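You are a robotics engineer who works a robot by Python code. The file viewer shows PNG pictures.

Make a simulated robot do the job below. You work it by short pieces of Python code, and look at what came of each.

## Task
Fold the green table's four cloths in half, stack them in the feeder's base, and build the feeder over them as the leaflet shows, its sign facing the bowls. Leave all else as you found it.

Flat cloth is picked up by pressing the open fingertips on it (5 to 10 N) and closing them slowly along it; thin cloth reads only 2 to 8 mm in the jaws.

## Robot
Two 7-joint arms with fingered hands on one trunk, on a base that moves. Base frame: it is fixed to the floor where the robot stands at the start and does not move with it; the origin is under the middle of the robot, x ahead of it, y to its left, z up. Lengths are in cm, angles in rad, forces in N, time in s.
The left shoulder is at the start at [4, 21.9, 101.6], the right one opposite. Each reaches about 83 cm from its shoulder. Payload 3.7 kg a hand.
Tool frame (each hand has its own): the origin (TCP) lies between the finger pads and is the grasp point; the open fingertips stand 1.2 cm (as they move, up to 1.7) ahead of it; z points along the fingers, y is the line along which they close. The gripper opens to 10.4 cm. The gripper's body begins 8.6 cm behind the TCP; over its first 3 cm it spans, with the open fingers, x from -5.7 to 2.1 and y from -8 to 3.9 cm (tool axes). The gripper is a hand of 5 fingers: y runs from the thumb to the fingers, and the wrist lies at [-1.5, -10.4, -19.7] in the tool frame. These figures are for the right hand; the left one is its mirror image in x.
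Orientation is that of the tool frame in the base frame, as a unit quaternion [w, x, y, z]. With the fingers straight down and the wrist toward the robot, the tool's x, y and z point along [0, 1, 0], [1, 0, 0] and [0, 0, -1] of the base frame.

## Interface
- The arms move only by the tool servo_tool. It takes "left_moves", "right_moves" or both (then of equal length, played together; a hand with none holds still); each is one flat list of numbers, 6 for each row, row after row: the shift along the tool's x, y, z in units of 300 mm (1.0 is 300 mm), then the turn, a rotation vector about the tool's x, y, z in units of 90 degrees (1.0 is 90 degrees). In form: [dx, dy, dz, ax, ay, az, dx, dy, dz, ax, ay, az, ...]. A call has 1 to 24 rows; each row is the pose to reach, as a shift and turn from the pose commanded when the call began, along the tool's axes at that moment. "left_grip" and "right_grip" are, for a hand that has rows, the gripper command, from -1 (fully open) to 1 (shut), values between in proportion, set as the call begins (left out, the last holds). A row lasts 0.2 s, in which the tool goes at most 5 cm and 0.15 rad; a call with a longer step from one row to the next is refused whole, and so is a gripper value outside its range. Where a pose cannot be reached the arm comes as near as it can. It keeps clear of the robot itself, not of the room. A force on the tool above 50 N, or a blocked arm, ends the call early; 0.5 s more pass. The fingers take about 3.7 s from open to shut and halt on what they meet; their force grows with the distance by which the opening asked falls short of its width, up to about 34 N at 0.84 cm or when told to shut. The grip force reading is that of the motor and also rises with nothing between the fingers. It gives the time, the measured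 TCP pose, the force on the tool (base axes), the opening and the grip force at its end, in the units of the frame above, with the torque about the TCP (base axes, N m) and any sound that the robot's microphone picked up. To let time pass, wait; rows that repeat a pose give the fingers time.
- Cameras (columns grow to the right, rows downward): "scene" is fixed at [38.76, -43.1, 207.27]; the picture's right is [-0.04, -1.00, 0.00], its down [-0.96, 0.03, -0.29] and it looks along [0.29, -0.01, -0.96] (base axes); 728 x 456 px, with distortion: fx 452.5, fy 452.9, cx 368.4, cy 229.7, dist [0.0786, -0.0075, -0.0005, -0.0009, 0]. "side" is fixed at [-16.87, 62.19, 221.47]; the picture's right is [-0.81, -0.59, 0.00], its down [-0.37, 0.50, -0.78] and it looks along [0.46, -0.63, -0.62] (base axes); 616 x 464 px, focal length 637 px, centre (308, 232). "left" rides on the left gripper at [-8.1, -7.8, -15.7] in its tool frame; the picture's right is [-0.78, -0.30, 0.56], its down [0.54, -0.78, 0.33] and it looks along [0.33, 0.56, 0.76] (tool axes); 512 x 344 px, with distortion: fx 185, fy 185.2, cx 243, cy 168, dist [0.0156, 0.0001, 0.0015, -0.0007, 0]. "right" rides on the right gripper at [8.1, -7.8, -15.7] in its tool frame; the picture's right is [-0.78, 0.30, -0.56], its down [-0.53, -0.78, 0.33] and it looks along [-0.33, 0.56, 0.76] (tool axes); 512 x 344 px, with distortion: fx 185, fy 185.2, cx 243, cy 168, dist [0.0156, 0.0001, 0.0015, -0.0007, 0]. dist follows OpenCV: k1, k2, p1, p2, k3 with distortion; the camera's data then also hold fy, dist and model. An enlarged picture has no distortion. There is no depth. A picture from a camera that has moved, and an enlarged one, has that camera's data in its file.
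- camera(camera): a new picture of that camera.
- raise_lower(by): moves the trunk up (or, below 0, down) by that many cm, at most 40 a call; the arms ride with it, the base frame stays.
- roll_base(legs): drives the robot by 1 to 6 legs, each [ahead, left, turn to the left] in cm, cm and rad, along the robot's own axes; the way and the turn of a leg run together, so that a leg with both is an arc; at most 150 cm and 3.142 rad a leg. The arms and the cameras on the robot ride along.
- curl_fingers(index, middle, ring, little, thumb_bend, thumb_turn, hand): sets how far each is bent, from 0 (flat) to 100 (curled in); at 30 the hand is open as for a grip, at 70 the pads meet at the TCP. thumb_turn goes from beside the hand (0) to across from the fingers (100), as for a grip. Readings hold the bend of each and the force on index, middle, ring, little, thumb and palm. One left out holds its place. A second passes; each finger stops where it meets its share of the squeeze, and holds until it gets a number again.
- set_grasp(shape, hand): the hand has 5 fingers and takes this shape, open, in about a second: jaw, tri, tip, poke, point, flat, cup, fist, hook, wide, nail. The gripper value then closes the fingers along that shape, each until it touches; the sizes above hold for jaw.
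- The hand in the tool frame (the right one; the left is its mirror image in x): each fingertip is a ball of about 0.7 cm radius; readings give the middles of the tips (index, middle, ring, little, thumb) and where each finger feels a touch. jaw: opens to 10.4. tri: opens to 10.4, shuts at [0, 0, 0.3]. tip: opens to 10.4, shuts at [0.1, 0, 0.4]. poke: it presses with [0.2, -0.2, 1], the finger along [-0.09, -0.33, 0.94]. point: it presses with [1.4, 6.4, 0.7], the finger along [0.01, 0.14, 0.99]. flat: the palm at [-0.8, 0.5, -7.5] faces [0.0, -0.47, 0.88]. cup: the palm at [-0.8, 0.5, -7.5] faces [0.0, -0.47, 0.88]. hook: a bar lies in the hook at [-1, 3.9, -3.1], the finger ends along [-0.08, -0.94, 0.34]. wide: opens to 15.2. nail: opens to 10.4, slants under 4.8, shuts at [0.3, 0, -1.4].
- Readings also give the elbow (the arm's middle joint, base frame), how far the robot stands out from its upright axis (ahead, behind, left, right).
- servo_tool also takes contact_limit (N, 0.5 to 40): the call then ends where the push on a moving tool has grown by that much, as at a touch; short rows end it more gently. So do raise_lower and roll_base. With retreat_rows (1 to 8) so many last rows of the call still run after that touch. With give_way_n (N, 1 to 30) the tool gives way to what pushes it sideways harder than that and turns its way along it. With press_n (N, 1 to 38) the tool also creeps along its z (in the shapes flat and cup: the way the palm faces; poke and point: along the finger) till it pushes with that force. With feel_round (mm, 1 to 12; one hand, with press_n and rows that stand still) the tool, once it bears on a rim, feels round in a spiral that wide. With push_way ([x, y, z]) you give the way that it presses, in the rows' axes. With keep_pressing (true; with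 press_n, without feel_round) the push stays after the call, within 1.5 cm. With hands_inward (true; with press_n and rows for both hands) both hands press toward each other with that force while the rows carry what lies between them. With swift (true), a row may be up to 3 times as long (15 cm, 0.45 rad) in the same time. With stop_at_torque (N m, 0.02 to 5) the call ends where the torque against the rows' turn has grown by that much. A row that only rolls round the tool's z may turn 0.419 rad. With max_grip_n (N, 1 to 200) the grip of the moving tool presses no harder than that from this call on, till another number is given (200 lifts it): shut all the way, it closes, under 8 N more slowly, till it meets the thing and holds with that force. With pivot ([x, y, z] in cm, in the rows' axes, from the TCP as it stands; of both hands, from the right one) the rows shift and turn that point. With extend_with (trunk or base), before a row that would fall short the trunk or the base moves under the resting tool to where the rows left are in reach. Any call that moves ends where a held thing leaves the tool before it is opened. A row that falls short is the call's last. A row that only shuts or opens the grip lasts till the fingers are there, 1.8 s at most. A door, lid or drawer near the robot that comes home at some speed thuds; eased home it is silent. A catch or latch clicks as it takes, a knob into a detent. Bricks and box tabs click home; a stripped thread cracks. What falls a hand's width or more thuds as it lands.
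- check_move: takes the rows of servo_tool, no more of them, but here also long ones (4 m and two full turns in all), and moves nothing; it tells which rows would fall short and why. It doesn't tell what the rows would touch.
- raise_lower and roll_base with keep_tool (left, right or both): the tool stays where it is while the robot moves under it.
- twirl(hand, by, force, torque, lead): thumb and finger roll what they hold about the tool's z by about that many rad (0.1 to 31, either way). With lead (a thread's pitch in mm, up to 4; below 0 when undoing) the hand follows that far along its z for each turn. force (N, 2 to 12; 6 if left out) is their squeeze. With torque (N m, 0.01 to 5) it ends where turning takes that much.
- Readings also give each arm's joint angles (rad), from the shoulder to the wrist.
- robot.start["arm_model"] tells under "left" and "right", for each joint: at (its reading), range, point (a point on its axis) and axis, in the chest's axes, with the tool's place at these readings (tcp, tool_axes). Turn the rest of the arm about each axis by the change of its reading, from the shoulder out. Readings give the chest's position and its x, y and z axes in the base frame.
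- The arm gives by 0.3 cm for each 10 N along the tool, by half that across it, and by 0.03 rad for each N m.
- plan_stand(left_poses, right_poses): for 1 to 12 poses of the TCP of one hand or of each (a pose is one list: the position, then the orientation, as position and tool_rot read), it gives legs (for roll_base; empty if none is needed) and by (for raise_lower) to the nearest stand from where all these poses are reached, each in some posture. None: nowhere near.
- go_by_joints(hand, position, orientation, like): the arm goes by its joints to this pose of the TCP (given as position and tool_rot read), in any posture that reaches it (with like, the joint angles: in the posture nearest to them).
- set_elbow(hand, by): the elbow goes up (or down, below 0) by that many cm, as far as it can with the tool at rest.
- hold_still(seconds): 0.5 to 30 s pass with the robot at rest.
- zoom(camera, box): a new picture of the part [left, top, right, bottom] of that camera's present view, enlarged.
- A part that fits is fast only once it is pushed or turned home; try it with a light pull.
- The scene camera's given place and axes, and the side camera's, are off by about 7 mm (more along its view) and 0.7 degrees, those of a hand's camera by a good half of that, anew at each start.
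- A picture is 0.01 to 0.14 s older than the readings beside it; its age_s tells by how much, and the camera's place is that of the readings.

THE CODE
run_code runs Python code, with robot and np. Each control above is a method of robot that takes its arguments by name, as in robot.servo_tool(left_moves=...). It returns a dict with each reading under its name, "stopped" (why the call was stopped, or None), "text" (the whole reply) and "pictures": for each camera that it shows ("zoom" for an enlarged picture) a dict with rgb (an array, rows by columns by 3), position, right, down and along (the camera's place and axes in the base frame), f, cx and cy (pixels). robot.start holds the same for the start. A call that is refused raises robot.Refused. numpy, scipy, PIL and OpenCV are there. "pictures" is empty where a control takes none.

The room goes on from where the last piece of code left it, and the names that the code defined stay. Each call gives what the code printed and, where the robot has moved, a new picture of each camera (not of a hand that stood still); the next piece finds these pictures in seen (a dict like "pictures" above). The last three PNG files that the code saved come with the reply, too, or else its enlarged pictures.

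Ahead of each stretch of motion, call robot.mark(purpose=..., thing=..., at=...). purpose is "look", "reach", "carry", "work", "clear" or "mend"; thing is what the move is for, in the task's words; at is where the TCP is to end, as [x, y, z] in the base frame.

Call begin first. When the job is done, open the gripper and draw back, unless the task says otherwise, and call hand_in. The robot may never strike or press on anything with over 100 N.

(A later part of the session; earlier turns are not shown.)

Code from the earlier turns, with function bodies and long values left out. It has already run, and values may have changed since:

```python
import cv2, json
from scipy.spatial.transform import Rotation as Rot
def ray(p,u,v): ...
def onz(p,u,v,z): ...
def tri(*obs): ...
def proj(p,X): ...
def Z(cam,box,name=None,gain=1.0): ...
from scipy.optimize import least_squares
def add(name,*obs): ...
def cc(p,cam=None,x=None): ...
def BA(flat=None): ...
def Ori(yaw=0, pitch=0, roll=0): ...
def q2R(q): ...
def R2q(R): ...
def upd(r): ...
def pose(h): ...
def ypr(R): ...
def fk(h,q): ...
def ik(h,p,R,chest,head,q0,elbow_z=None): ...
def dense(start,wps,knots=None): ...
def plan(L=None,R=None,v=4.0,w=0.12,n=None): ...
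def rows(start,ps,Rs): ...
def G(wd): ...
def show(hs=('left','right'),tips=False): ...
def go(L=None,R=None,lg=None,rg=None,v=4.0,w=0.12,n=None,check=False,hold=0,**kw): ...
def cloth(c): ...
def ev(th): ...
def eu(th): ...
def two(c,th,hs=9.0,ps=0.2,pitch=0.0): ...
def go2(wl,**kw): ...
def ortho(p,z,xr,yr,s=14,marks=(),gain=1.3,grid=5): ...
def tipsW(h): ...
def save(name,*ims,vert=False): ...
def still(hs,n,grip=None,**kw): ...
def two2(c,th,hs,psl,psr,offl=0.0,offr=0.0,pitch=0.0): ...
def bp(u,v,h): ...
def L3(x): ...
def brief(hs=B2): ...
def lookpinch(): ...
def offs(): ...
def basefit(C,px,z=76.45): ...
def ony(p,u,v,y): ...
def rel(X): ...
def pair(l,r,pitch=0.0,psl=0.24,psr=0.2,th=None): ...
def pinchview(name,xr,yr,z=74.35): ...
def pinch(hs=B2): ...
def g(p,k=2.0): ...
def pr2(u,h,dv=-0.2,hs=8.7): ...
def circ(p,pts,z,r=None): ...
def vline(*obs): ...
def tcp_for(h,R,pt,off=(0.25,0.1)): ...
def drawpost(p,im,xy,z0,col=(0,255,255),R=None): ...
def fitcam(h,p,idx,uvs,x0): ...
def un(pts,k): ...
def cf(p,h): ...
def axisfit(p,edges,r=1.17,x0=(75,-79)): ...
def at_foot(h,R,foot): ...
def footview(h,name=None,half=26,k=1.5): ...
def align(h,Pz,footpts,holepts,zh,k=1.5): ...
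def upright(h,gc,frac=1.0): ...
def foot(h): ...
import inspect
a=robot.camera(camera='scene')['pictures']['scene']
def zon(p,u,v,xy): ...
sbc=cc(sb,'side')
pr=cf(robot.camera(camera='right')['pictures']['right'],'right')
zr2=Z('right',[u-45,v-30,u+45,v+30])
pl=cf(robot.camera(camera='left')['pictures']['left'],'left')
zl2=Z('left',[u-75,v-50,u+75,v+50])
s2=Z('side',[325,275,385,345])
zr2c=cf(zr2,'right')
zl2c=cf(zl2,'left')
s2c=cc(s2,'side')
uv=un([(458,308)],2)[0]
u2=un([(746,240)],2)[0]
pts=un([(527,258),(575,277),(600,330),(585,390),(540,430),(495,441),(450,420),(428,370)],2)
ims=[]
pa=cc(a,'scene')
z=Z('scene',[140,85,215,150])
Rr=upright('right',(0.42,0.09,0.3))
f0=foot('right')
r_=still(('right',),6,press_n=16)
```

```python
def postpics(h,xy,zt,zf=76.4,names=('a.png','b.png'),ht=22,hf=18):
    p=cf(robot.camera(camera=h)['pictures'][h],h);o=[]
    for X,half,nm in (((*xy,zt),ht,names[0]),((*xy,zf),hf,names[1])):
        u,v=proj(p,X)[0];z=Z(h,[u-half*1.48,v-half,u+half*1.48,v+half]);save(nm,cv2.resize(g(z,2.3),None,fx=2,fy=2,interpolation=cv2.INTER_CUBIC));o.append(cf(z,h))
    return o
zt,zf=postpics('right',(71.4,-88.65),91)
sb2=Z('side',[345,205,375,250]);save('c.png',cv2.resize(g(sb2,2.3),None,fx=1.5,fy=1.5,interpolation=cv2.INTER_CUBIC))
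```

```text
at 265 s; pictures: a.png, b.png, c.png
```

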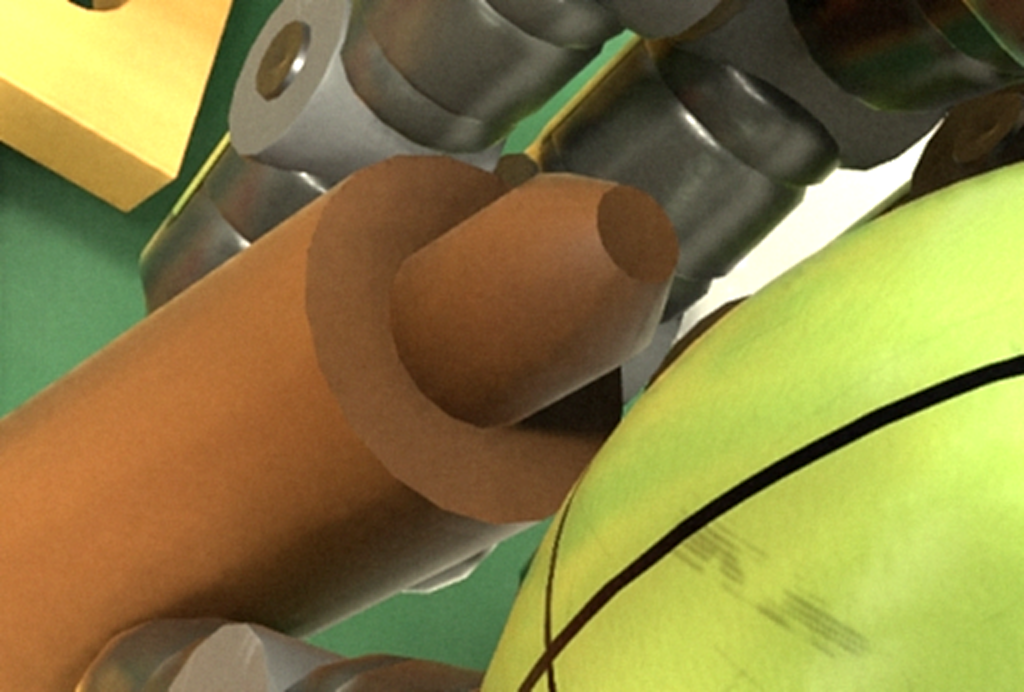

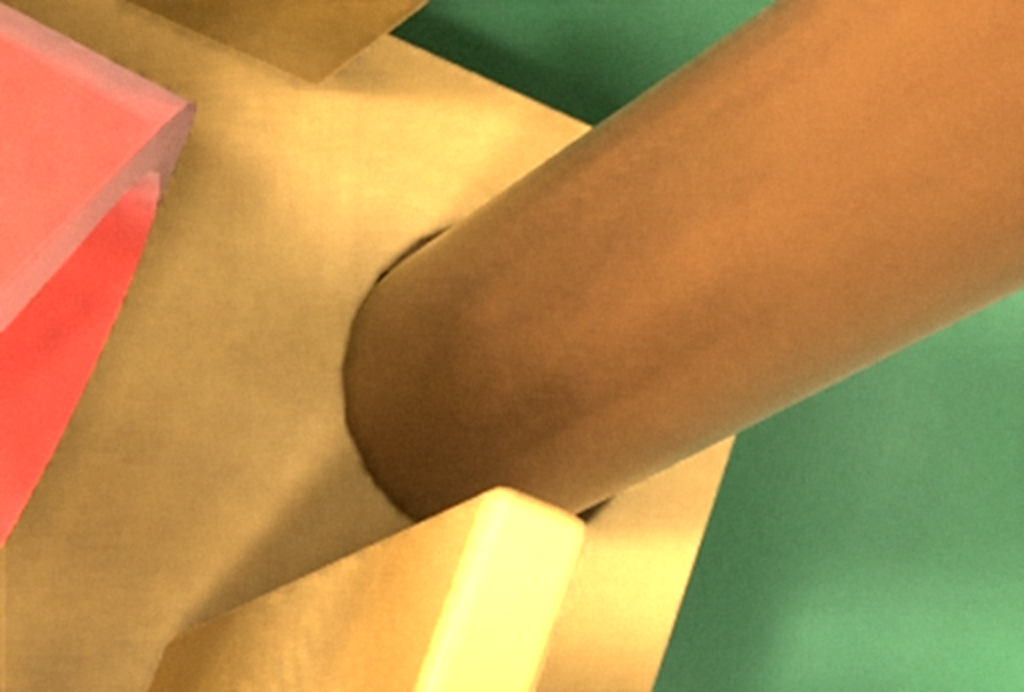

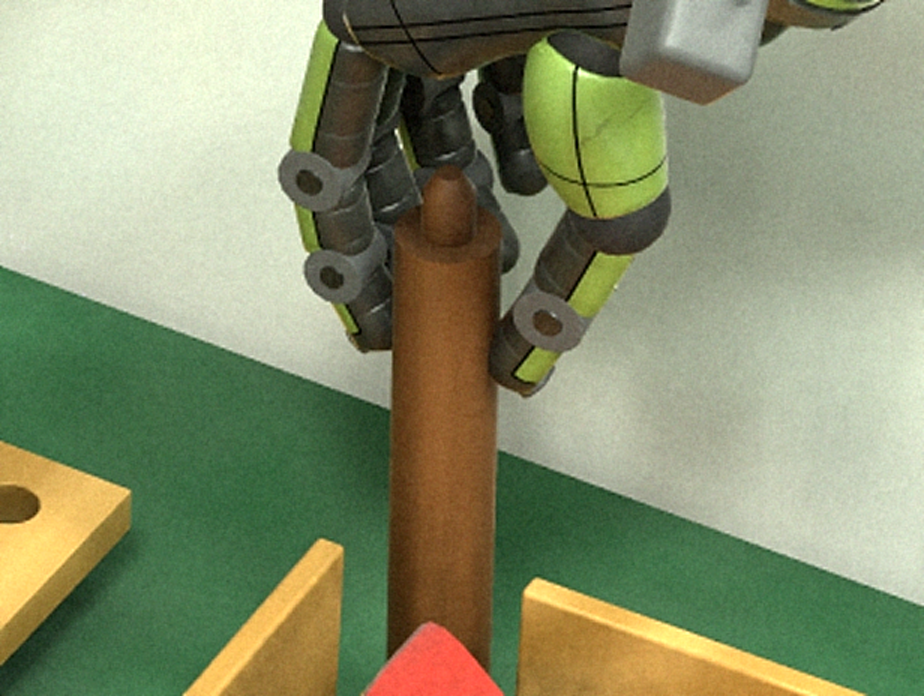

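```python
def cyl(obs,x0,r=None,z0=76.4):
    def res(w):
        a=np.array([w[2],w[3],1.]);a/=np.linalg.norm(a);c=np.array([w[0],w[1],z0]);o_=[]
        for p,pts in obs:
            for u,v in pts:
                o,d=ray(p,u,v);n=np.cross(d,a);n/=np.linalg.norm(n);o_.append(abs(n@(c-o))-(r or w[4]))
        if r: o_.append(w[4]-r)
        return o_
    s=least_squares(res,[*x0,0,0,1.16]);return s.x,np.abs(s.fun).max()
e1=un([(0,418),(150,315),(320,197),(305,640),(400,587)],2);e2=un([(450,228),(595,127),(770,4),(615,497),(737,432),(1020,289)],2)
print('right cam',cyl([(zt,e1),(zf,e2)],(71.2,-88.6),1.16))
hp=un([(445,228),(400,255),(375,282),(352,320),(343,380),(350,432),(375,483),(412,521),(612,497),(590,521)],2)
print('hole',circ(zf,hp,76.4),circ(zf,hp,76.1))
sbc2=cc(sb2,'side');e3=un([(393,250),(389,450),(386,650),(501,260),(496,450),(492,650)],1.5)
for u,v in e3: print(zon(sbc2,u,v,(71.5,-88.3)))
print('tip',zon(sbc2,*un([(448,172)],1.5)[0],(71.5,-88.3)))
pts=un([(306,290),(318,215),(350,175),(400,156),(455,160),(318,360),(350,430),(400,480),(450,511),(500,523),(550,517)],2)
for z in (90,90.5,91): print(z,circ(zt,pts,z))
```

```text
right cam (array([ 70.823, -88.485,   0.045,   0.002,   1.16 ]), np.float64(0.015291898881363952))
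hole (array([ 71.128, -88.703,   1.268]), np.float64(0.013843100179349976)) (array([ 71.231, -88.78 ,   1.282]), np.float64(0.01399629779936351))
[ 72.816 -87.513  90.265]
[ 72.693 -87.588  84.651]
[ 72.546 -87.677  78.859]
[ 70.763 -88.727  90.149]
[ 70.636 -88.8    84.823]
[ 70.473 -88.893  79.044]
tip [ 71.863 -88.086  92.477]
90 (array([ 72.051, -88.873,   1.225]), np.float64(0.023859222473986863))
90.5 (array([ 71.673, -88.61 ,   1.18 ]), np.float64(0.022976091918322616))
91 (array([ 71.295, -88.347,   1.135]), np.float64(0.022092961362939922))
at 265 s; pictures: none, as the robot has not moved
```

```python
p,R=pose('right');ft=np.array([71.13,-88.70,76.0]);dR=Rot.from_rotvec([0,-0.042,0])
tgt=(ft+dR.apply(p-ft),dR*R);print(tgt[0],ypr(tgt[1]))
go(R=[tgt],n=4,press_n=8,hold=2);show(('right',),True)
r_=still(('right',),8,press_n=22,max_grip_n=28);print([x for x in r_['text'].split('\n') if 'sound' in x or 'stop' in x or 'press' in x]);show(('right',),True)
zt,zf=postpics('right',(71.2,-88.7),90)
sb2=Z('side',[345,205,375,250]);save('c.png',cv2.resize(g(sb2,2.3),None,fx=1.5,fy=1.5,interpolation=cv2.INTER_CUBIC))
```

```text
[ 70.998 -89.02   87.955] [ 0.025 -0.089  0.017]
t 266.0 stopped None robot [17.62, -45.15, 0.071] chest [17.56, -45.38, 111.1]
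right [ 70.93 -88.98  87.96] ypr [ 0.029 -0.084  0.02 ] F [0.9, -0.5, 7.9] T [0.02, 0.02, 0.0] w 1.31 gf 20.5 elbow [30.28, -97.6, 108.7]
   q [0.923, 1.447, -0.993, 1.689, 1.265, -0.813, 0.365] ff [17.2, 1.5, 0.0, 0.0, 17.1, 0.0]
   tips [[0.76, 1.63, 0.46], [-1.09, 0.96, 0.37], [-2.64, 0.92, 0.06], [-4.17, 0.97, -1.23], [-0.03, -1.53, 0.33]]
[]
t 268.1 stopped None robot [17.62, -45.15, 0.071] chest [17.49, -45.33, 111.1]
right [ 71.16 -88.98  86.91] ypr [ 0.027 -0.095  0.023] F [0.7, -0.8, 14.6] T [0.1, -0.07, -0.08] w 1.15 gf 27.9 elbow [30.41, -97.51, 108.4]
   q [0.901, 1.44, -1.002, 1.677, 1.25, -0.77, 0.374] ff [23.7, 1.3, 0.0, 0.0, 24.2, 0.0]
   tips [[0.73, 2.37, 0.47], [-1.07, 0.33, 0.09], [-2.64, 0.92, 0.06], [-4.17, 0.97, -1.23], [0.02, -0.54, -0.1]]
at 268 s; pictures: scene, right, side, a.png, b.png, c.png
```

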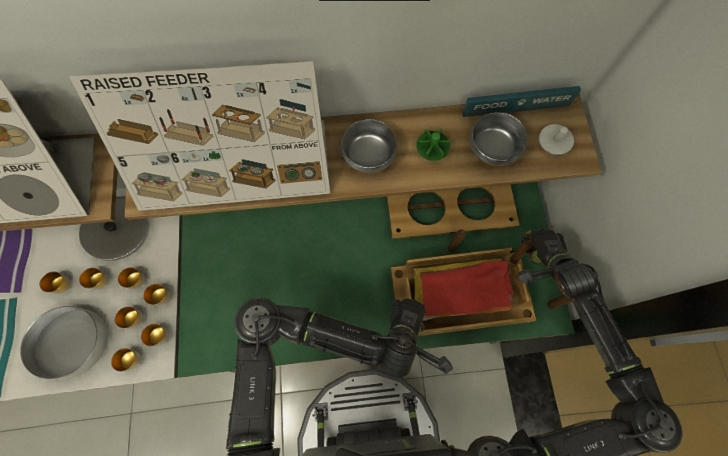

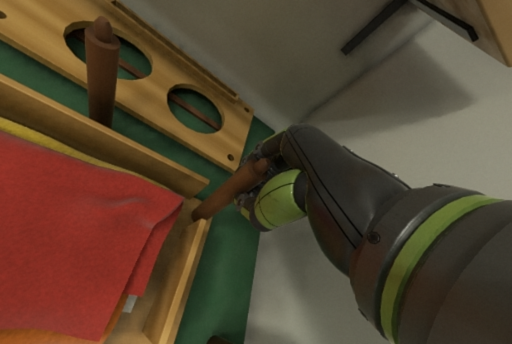

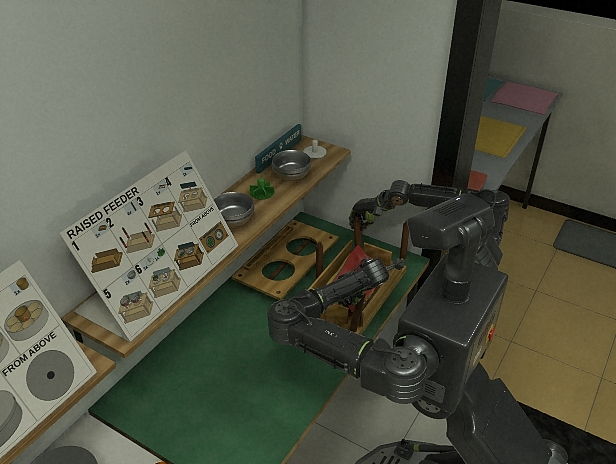

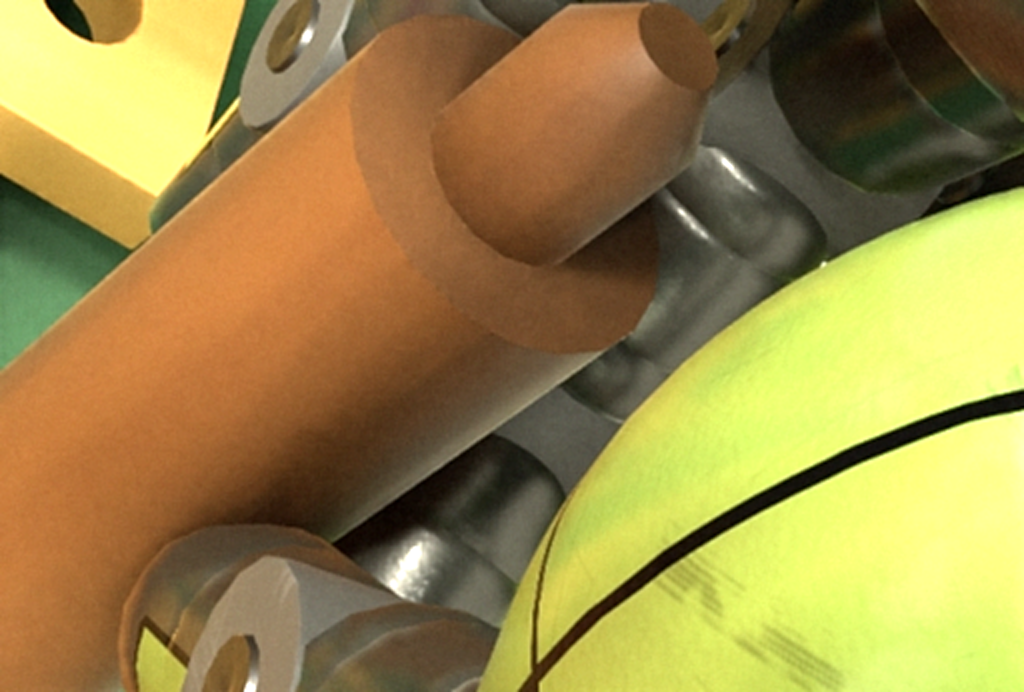

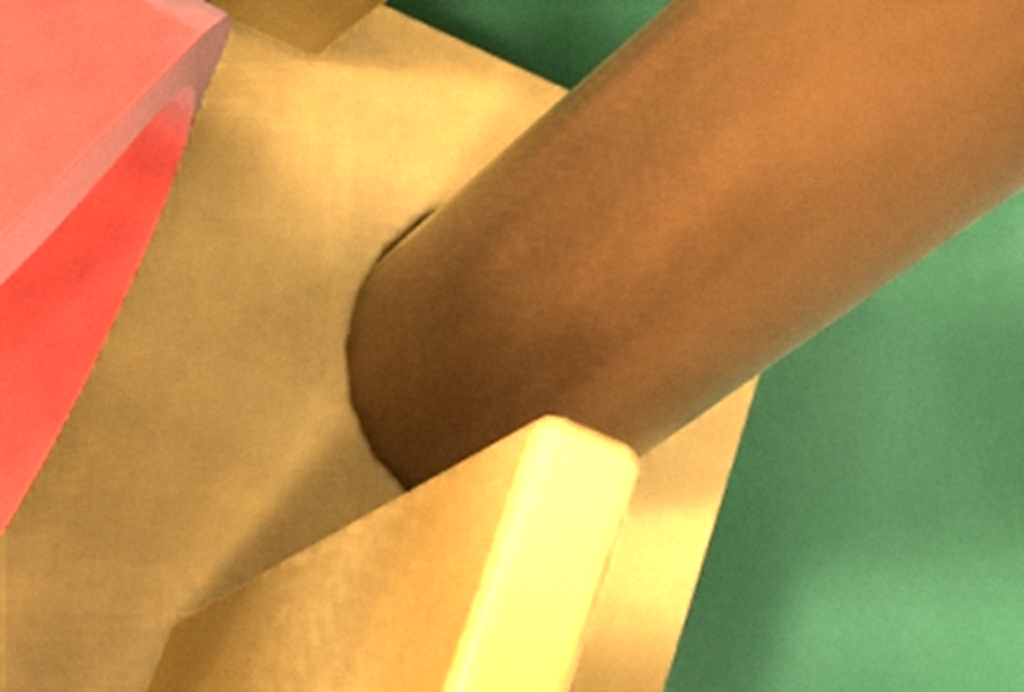

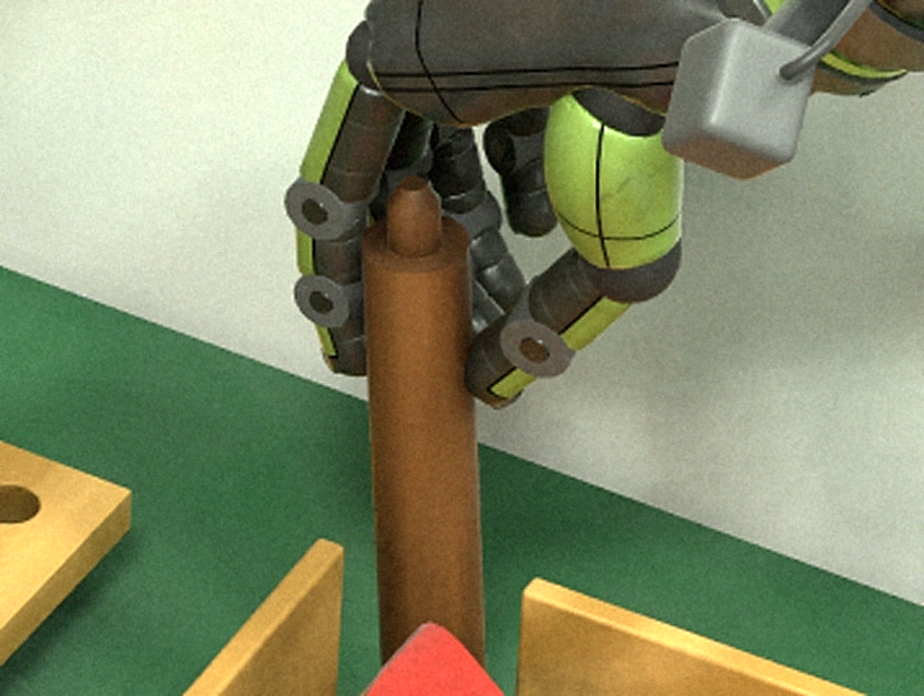

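```python
e1=un([(0,372),(150,232),(365,45),(335,543),(480,443),(600,356)],2);e2=un([(435,212),(570,90),(668,2),(640,455),(760,375),(1020,195)],2)
print('right cam',cyl([(zt,e1),(zf,e2)],(71.2,-88.6),1.2))
hp=un([(430,211),(385,252),(358,290),(346,345),(352,400),(372,448),(408,489)],2)
print('hole',circ(zf,hp,76.4,1.26))
pts=un([(351,110),(358,55),(390,25),(430,15),(480,22),(360,175),(395,240),(450,300),(510,338),(570,353),(620,340),(650,300),(659,250)],2)
for z in (89.5,90,90.5,91): print(z,circ(zt,pts,z))
sbc2=cc(sb2,'side')
print('tip',tri((sbc2,*un([(415,184)],1.5)[0]),(zt,*un([(678,46)],2)[0])),zon(sbc2,*un([(415,184)],1.5)[0],(72.9,-88.0)))
print(pose('right')[0],tipsW('right'))
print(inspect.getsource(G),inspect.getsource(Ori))
```

```text
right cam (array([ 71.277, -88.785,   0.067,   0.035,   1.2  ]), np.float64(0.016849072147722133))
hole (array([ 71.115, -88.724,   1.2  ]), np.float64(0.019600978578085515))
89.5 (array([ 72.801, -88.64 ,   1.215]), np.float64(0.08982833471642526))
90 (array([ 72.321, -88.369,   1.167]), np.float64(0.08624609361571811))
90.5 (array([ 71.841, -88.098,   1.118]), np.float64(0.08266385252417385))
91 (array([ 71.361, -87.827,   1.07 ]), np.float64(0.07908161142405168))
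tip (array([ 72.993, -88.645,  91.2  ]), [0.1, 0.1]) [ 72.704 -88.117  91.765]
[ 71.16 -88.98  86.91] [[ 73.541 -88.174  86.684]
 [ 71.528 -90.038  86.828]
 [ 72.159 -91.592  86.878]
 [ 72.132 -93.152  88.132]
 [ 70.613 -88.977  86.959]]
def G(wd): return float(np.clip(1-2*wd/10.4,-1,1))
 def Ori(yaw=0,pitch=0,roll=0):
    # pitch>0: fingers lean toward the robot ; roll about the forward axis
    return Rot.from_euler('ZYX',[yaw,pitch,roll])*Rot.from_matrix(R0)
at 268 s; pictures: none, as the robot has not moved
```

```python
p,R=pose('right');ft=np.array([71.13,-88.72,75.6]);dR=Rot.from_rotvec([0.03,-0.076,0])
tgt=(ft+dR.apply(p-ft),dR*R);print(tgt[0],ypr(tgt[1]))
go(R=[tgt],n=4,press_n=12,hold=2);show(('right',),True);print(tipsW('right'))
zt,zf=postpics('right',(71.2,-88.7),90)
sb2=Z('side',[345,205,375,250]);save('c.png',cv2.resize(g(sb2,2.3),None,fx=1.5,fy=1.5,interpolation=cv2.INTER_CUBIC))
```

```text
[ 70.302 -89.319  86.867] [ 0.023 -0.172  0.051]
t 269.5 stopped None robot [17.62, -45.15, 0.071] chest [17.5, -45.36, 111.1]
right [ 70.26 -89.33  86.7 ] ypr [ 0.027 -0.171  0.046] F [1.1, -0.4, 11.7] T [0.07, -0.09, -0.03] w 1.2 gf 27.6 elbow [28.42, -98.0, 109.74]
   q [0.841, 1.517, -1.026, 1.735, 1.236, -0.604, 0.424] ff [22.8, 1.7, 0.0, 0.0, 22.1, 0.0]
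   tips [[0.82, 2.4, 0.47], [-1.01, 0.32, 0.11], [-2.64, 0.92, 0.06], [-4.17, 0.97, -1.23], [0.02, -0.54, -0.1]]
[[ 72.675 -88.423  86.682]
 [ 70.629 -90.324  86.6  ]
 [ 71.269 -91.938  86.678]
 [ 71.155 -93.529  87.887]
 [ 69.711 -89.33   86.708]]
at 270 s; pictures: scene, right, side, a.png, b.png, c.png
```

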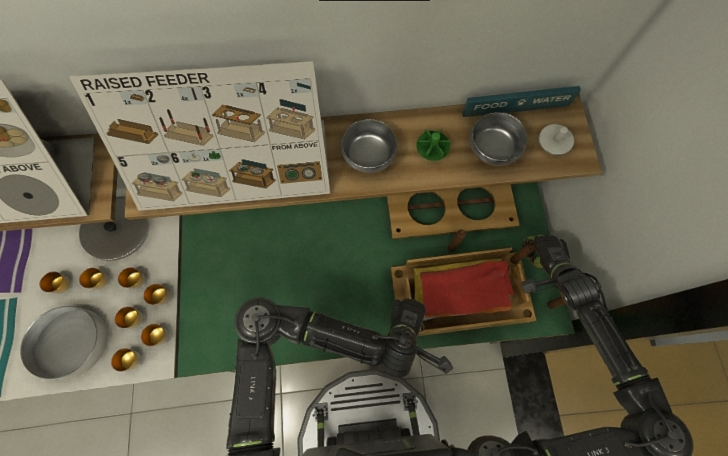

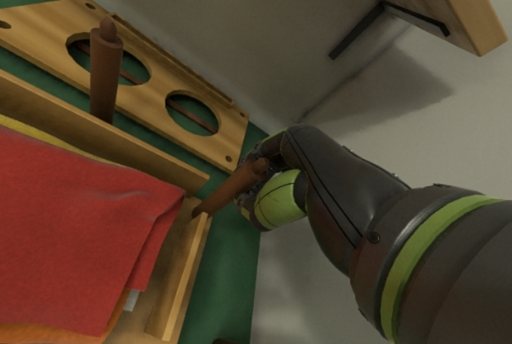

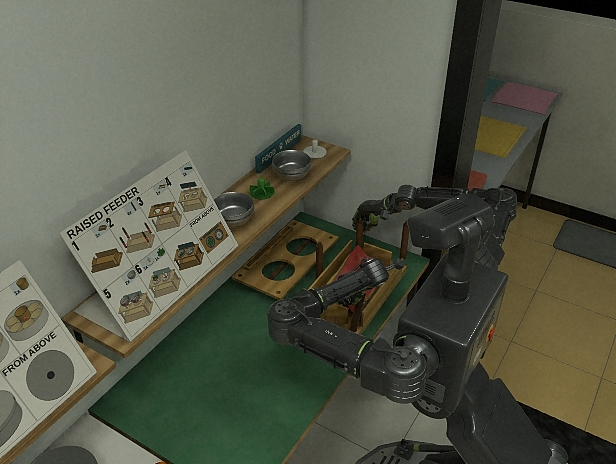

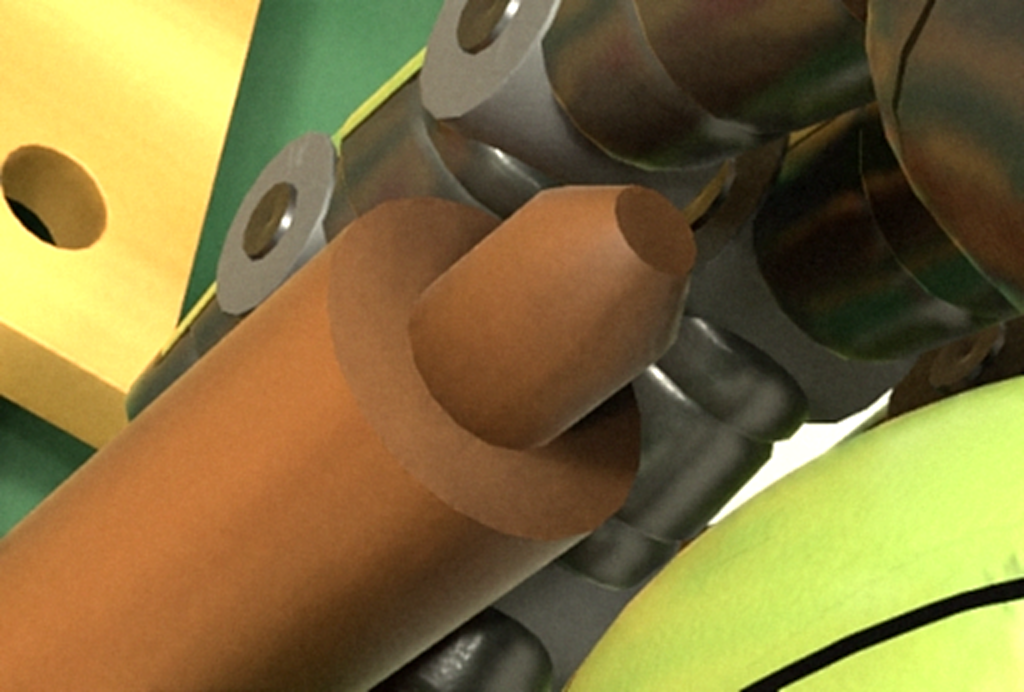

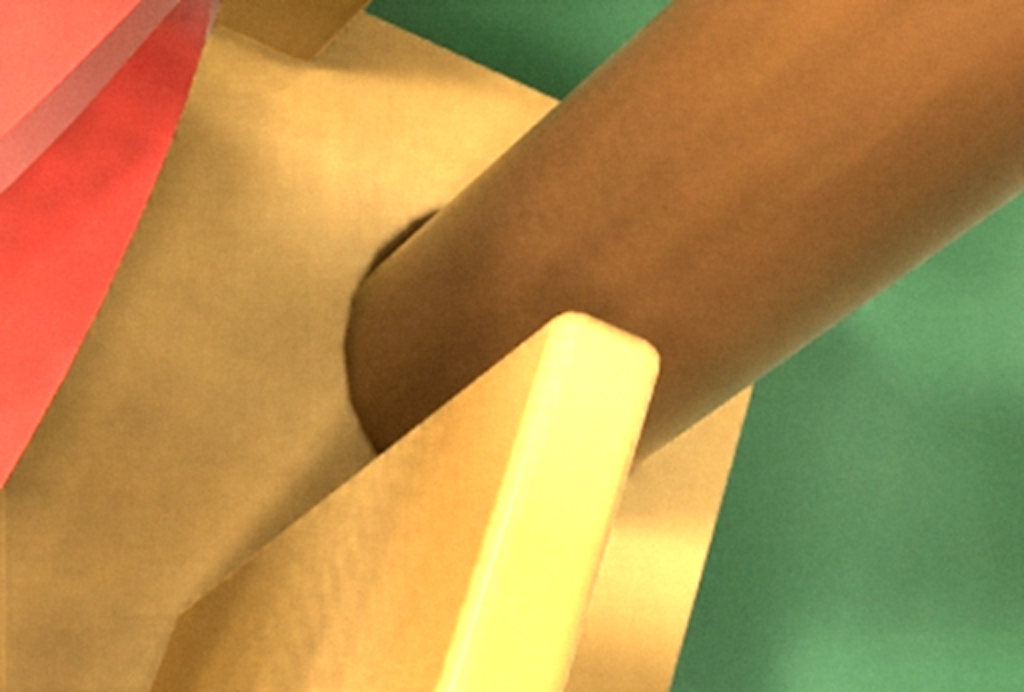

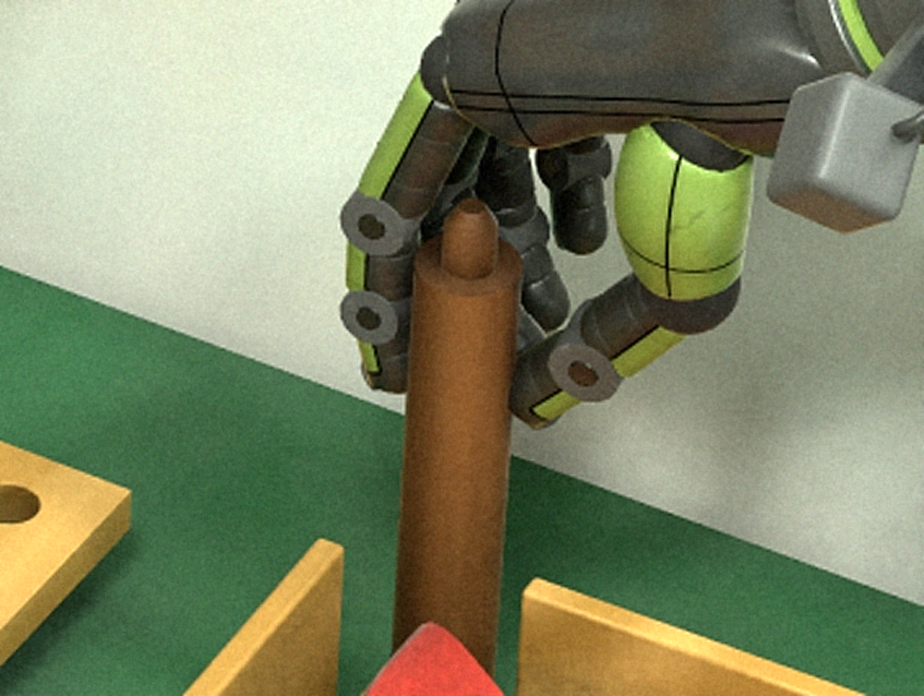

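```python
sbc2=cc(sb2,'side')
uv=un([(473,206)],1.5)[0]
print('tip',tri((sbc2,*uv),(zt,*un([(656,229)],2)[0])),zon(sbc2,*uv,(71.5,-88.3)))
e1=un([(0,543),(130,422),(345,222),(375,688),(480,607),(590,530)],2);e2=un([(438,212),(560,100),(668,2),(635,468),(755,384),(1020,195)],2)
print('right cam',cyl([(zt,e1),(zf,e2)],(71.2,-88.6),1.2))
pts=un([(329,290),(335,240),(365,210),(410,198),(460,205),(338,355),(375,430),(430,490),(490,527),(550,539),(600,525),(630,490),(641,440)],2)
for z in (89,89.5,90,90.5): print(z,circ(zt,pts,z))
```

```text
tip (array([ 71.654, -88.907,  91.081]), [0.05, 0.05]) [ 71.355 -88.385  91.587]
right cam (array([ 71.089, -88.741,   0.   ,   0.009,   1.2  ]), np.float64(0.02413214776498185))
89 (array([ 72.045, -89.1  ,   1.288]), np.float64(0.03291118442635543))
89.5 (array([ 71.496, -88.831,   1.235]), np.float64(0.031557547843386935))
90 (array([ 70.947, -88.562,   1.182]), np.float64(0.0302039112602972))
90.5 (array([ 70.399, -88.292,   1.129]), np.float64(0.02885027467745438))
at 270 s; pictures: none, as the robot has not moved
```

```python
def down(h): return [float(x) for x in pose(h)[1].inv().apply([0,0,-1.])]
def extra(r): return {k:r[k] for k in r if not k.startswith(('left_','right_')) and k not in('text','pictures','chest position','chest axes','robot x, y, heading')}
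p,R=pose('right')
go(R=[(p+[0,0,0.35],R)],n=2,rg=G(5.2),hold=2)
R2=Ori(0.1,-0.3,0.03)
go(R=[(np.array([71.12,-88.72,92.6])-R2.apply([0,0.9,-7.3]),R2)],n=4);show(('right',),True);print(tipsW('right'))
r_=still(('right',),12,press_n=8,push_way=down('right'));show(('right',),True);print(extra(r_))
sb2=Z('side',[345,205,375,250]);save('c.png',cv2.resize(g(sb2,2.3),None,fx=1.5,fy=1.5,interpolation=cv2.INTER_CUBIC))
```

```text
t 272.1 stopped None robot [17.62, -45.15, 0.071] chest [17.6, -45.45, 111.1]
right [ 72.35 -88.36  85.39] ypr [ 0.098 -0.3    0.031] F [-0.6, -0.5, 0.4] T [0.03, 0.01, 0.01] w 5.22 gf 0.0 elbow [29.02, -97.89, 108.78]
   q [0.789, 1.489, -1.054, 1.709, 1.136, -0.4, 0.442] ff [0.0, 0.1, 0.0, 0.0, 0.3, 0.0]
   tips [[0.6, 3.35, 0.41], [-1.06, 3.3, 0.42], [-2.79, 3.34, 0.09], [-4.34, 3.56, -1.22], [0.01, -3.46, 0.33]]
[[ 75.59  -87.425  86.006]
 [ 75.723 -89.079  85.933]
 [ 75.851 -90.814  86.209]
 [ 75.845 -92.412  87.479]
 [ 69.156 -88.655  84.052]]
t 274.6 stopped None robot [17.62, -45.15, 0.071] chest [17.53, -45.38, 111.12]
right [ 72.41 -88.34  83.99] ypr [ 0.098 -0.302  0.032] F [-1.0, -0.1, 7.5] T [-0.01, 0.15, 0.0] w 5.22 gf 0.2 elbow [29.29, -97.8, 108.28]
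   q [0.764, 1.47, -1.063, 1.686, 1.101, -0.365, 0.463] ff [0.1, 0.0, 0.0, 0.1, 1.1, 7.1]
   tips [[0.6, 3.35, 0.41], [-1.06, 3.3, 0.42], [-2.79, 3.34, 0.09], [-4.34, 3.56, -1.22], [0.02, -3.4, 0.34]]
{'stopped': None, 'time_s': 274.6, "right joints allow a turn about the tool's z of": [0.0, 0.0], 'trunk travel left (down, up)': [-34.9, 12.3], 'stands out': [57.0, 38.0, 27.0, 59.0]}
at 275 s; pictures: scene, right, side, c.png
```

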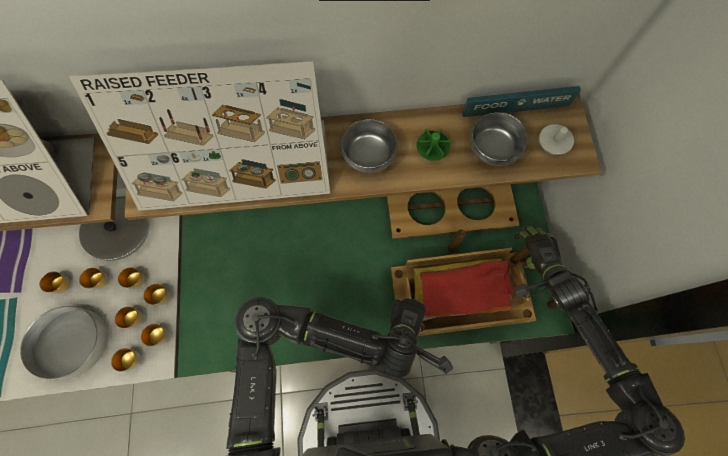

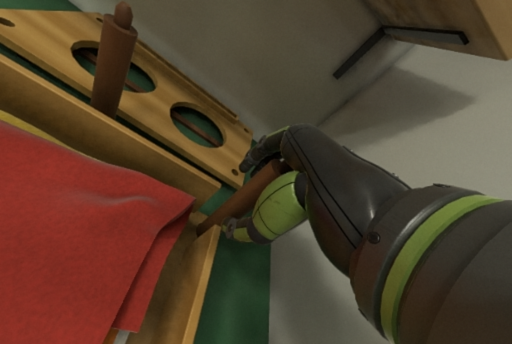

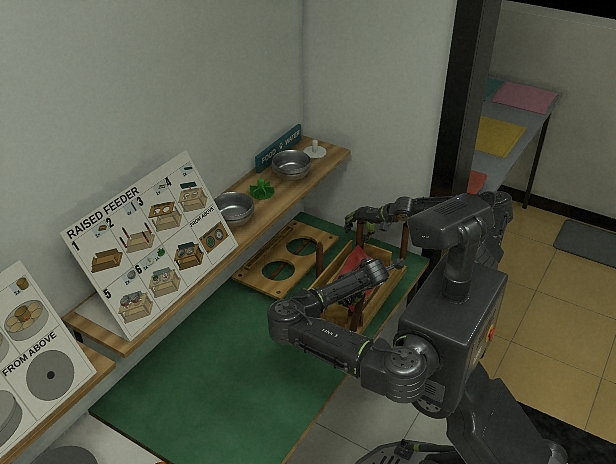

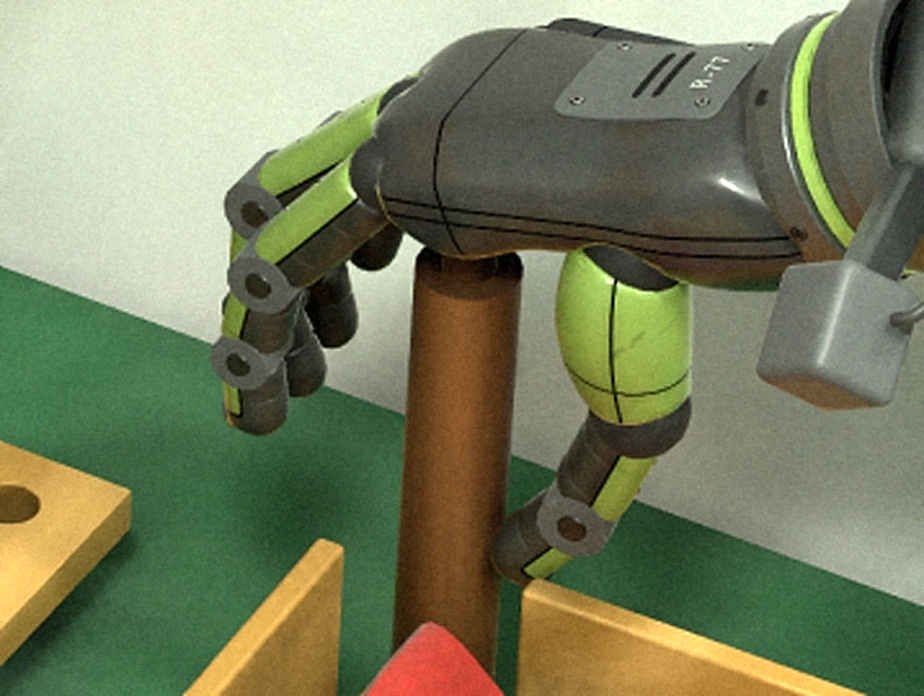

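```python
for i in range(2):
    r_=still(('right',),7,press_n=35,push_way=down('right'));show(('right',));print(extra(r_))
sb2=Z('side',[345,205,375,250]);save('c.png',cv2.resize(g(sb2,2.3),None,fx=1.5,fy=1.5,interpolation=cv2.INTER_CUBIC))
```

```text
t 276.2 stopped None robot [17.62, -45.15, 0.069] chest [17.19, -45.17, 111.14]
right [ 72.33 -88.19  82.61] ypr [ 0.1   -0.304  0.029] F [-3.1, -2.3, 34.0] T [-0.11, 1.02, 0.05] w 5.28 gf 0.1 elbow [29.81, -97.6, 107.59]
   q [0.738, 1.445, -1.07, 1.658, 1.058, -0.333, 0.49] ff [0.0, 0.1, 0.0, 0.1, 6.6, 42.3]
{'stopped': None, 'time_s': 276.2, "right joints allow a turn about the tool's z of": [0.0, 0.0], 'trunk travel left (down, up)': [-34.9, 12.3], 'stands out': [57.0, 38.0, 27.0, 59.0]}
t 277.8 stopped None robot [17.62, -45.15, 0.069] chest [17.14, -45.16, 111.13]
right [ 72.23 -88.19  82.58] ypr [ 0.102 -0.298  0.026] F [-4.6, -2.8, 34.9] T [-0.19, 1.05, 0.07] w 5.25 gf 0.1 elbow [29.81, -97.6, 107.59]
   q [0.742, 1.443, -1.073, 1.658, 1.066, -0.34, 0.478] ff [0.0, 0.1, 0.0, 0.0, 8.7, 50.2]
{'stopped': None, 'time_s': 277.8, "right joints allow a turn about the tool's z of": [0.0, 0.0], 'trunk travel left (down, up)': [-34.9, 12.3], 'stands out': [57.0, 38.0, 27.0, 59.0]}
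at 278 s; pictures: scene, right, side, c.png
```

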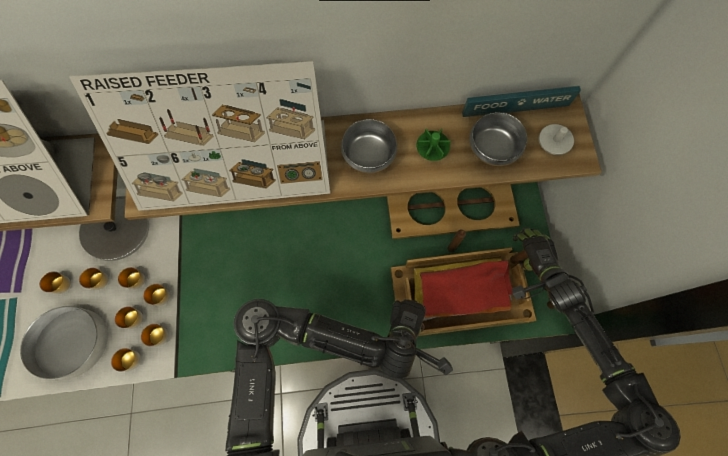

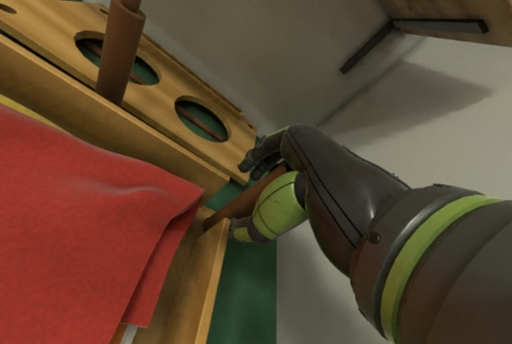

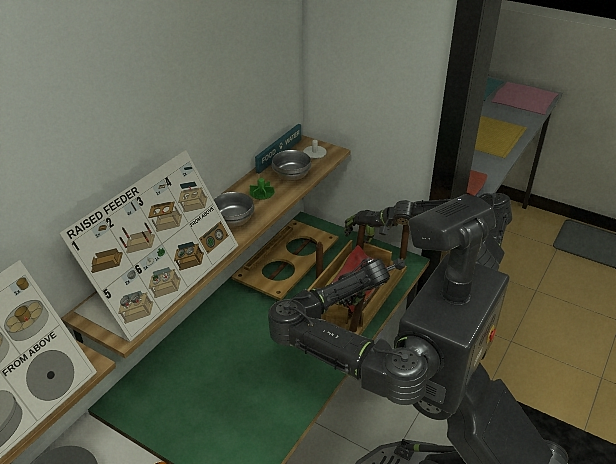

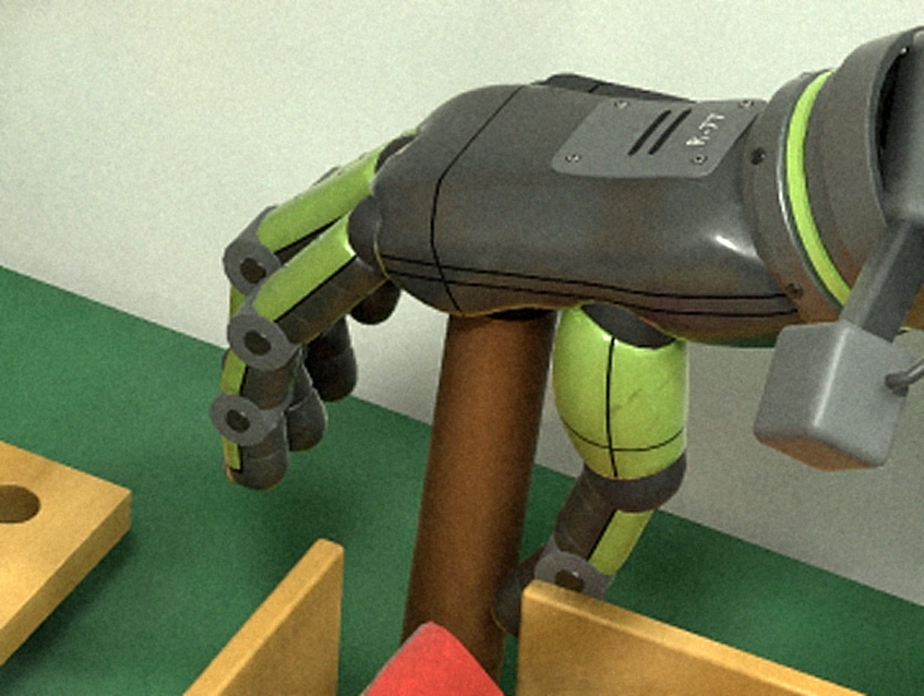

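```python
robot.mark(purpose='work',thing='far right post',at=[71.2,-88.6,87])
p,R=pose('right')
go(R=[(p+[0.5,0.0,0.6],R),(p+[0.3,-0.1,2.0],R),(np.array([71.15,-88.55,87.0]),Ori(0.06,-0.05,0.02))],n=8,hold=1);show(('right',),True)
zt,zf=postpics('right',(71.1,-88.7),90)
sb2=Z('side',[345,205,375,250]);save('c.png',cv2.resize(g(sb2,2.3),None,fx=1.5,fy=1.5,interpolation=cv2.INTER_CUBIC))
```

```text
t 279.8 stopped None robot [17.62, -45.15, 0.071] chest [17.65, -45.44, 111.1]
right [ 71.33 -88.76  84.69] ypr [ 0.057 -0.053  0.028] F [0.1, 0.1, -0.1] T [0.0, 0.0, -0.02] w 5.17 gf 0.0 elbow [31.3, -97.21, 107.49]
   q [0.89, 1.4, -1.016, 1.63, 1.285, -0.775, 0.305] ff [0.0, 0.0, 0.1, 0.0, 0.1, 0.0]
   tips [[0.6, 3.35, 0.41], [-1.06, 3.3, 0.42], [-2.86, 3.43, -0.01], [-4.34, 3.56, -1.22], [0.03, -3.4, 0.23]]
at 280 s; pictures: scene, right, left, side, a.png, b.png, c.png
```

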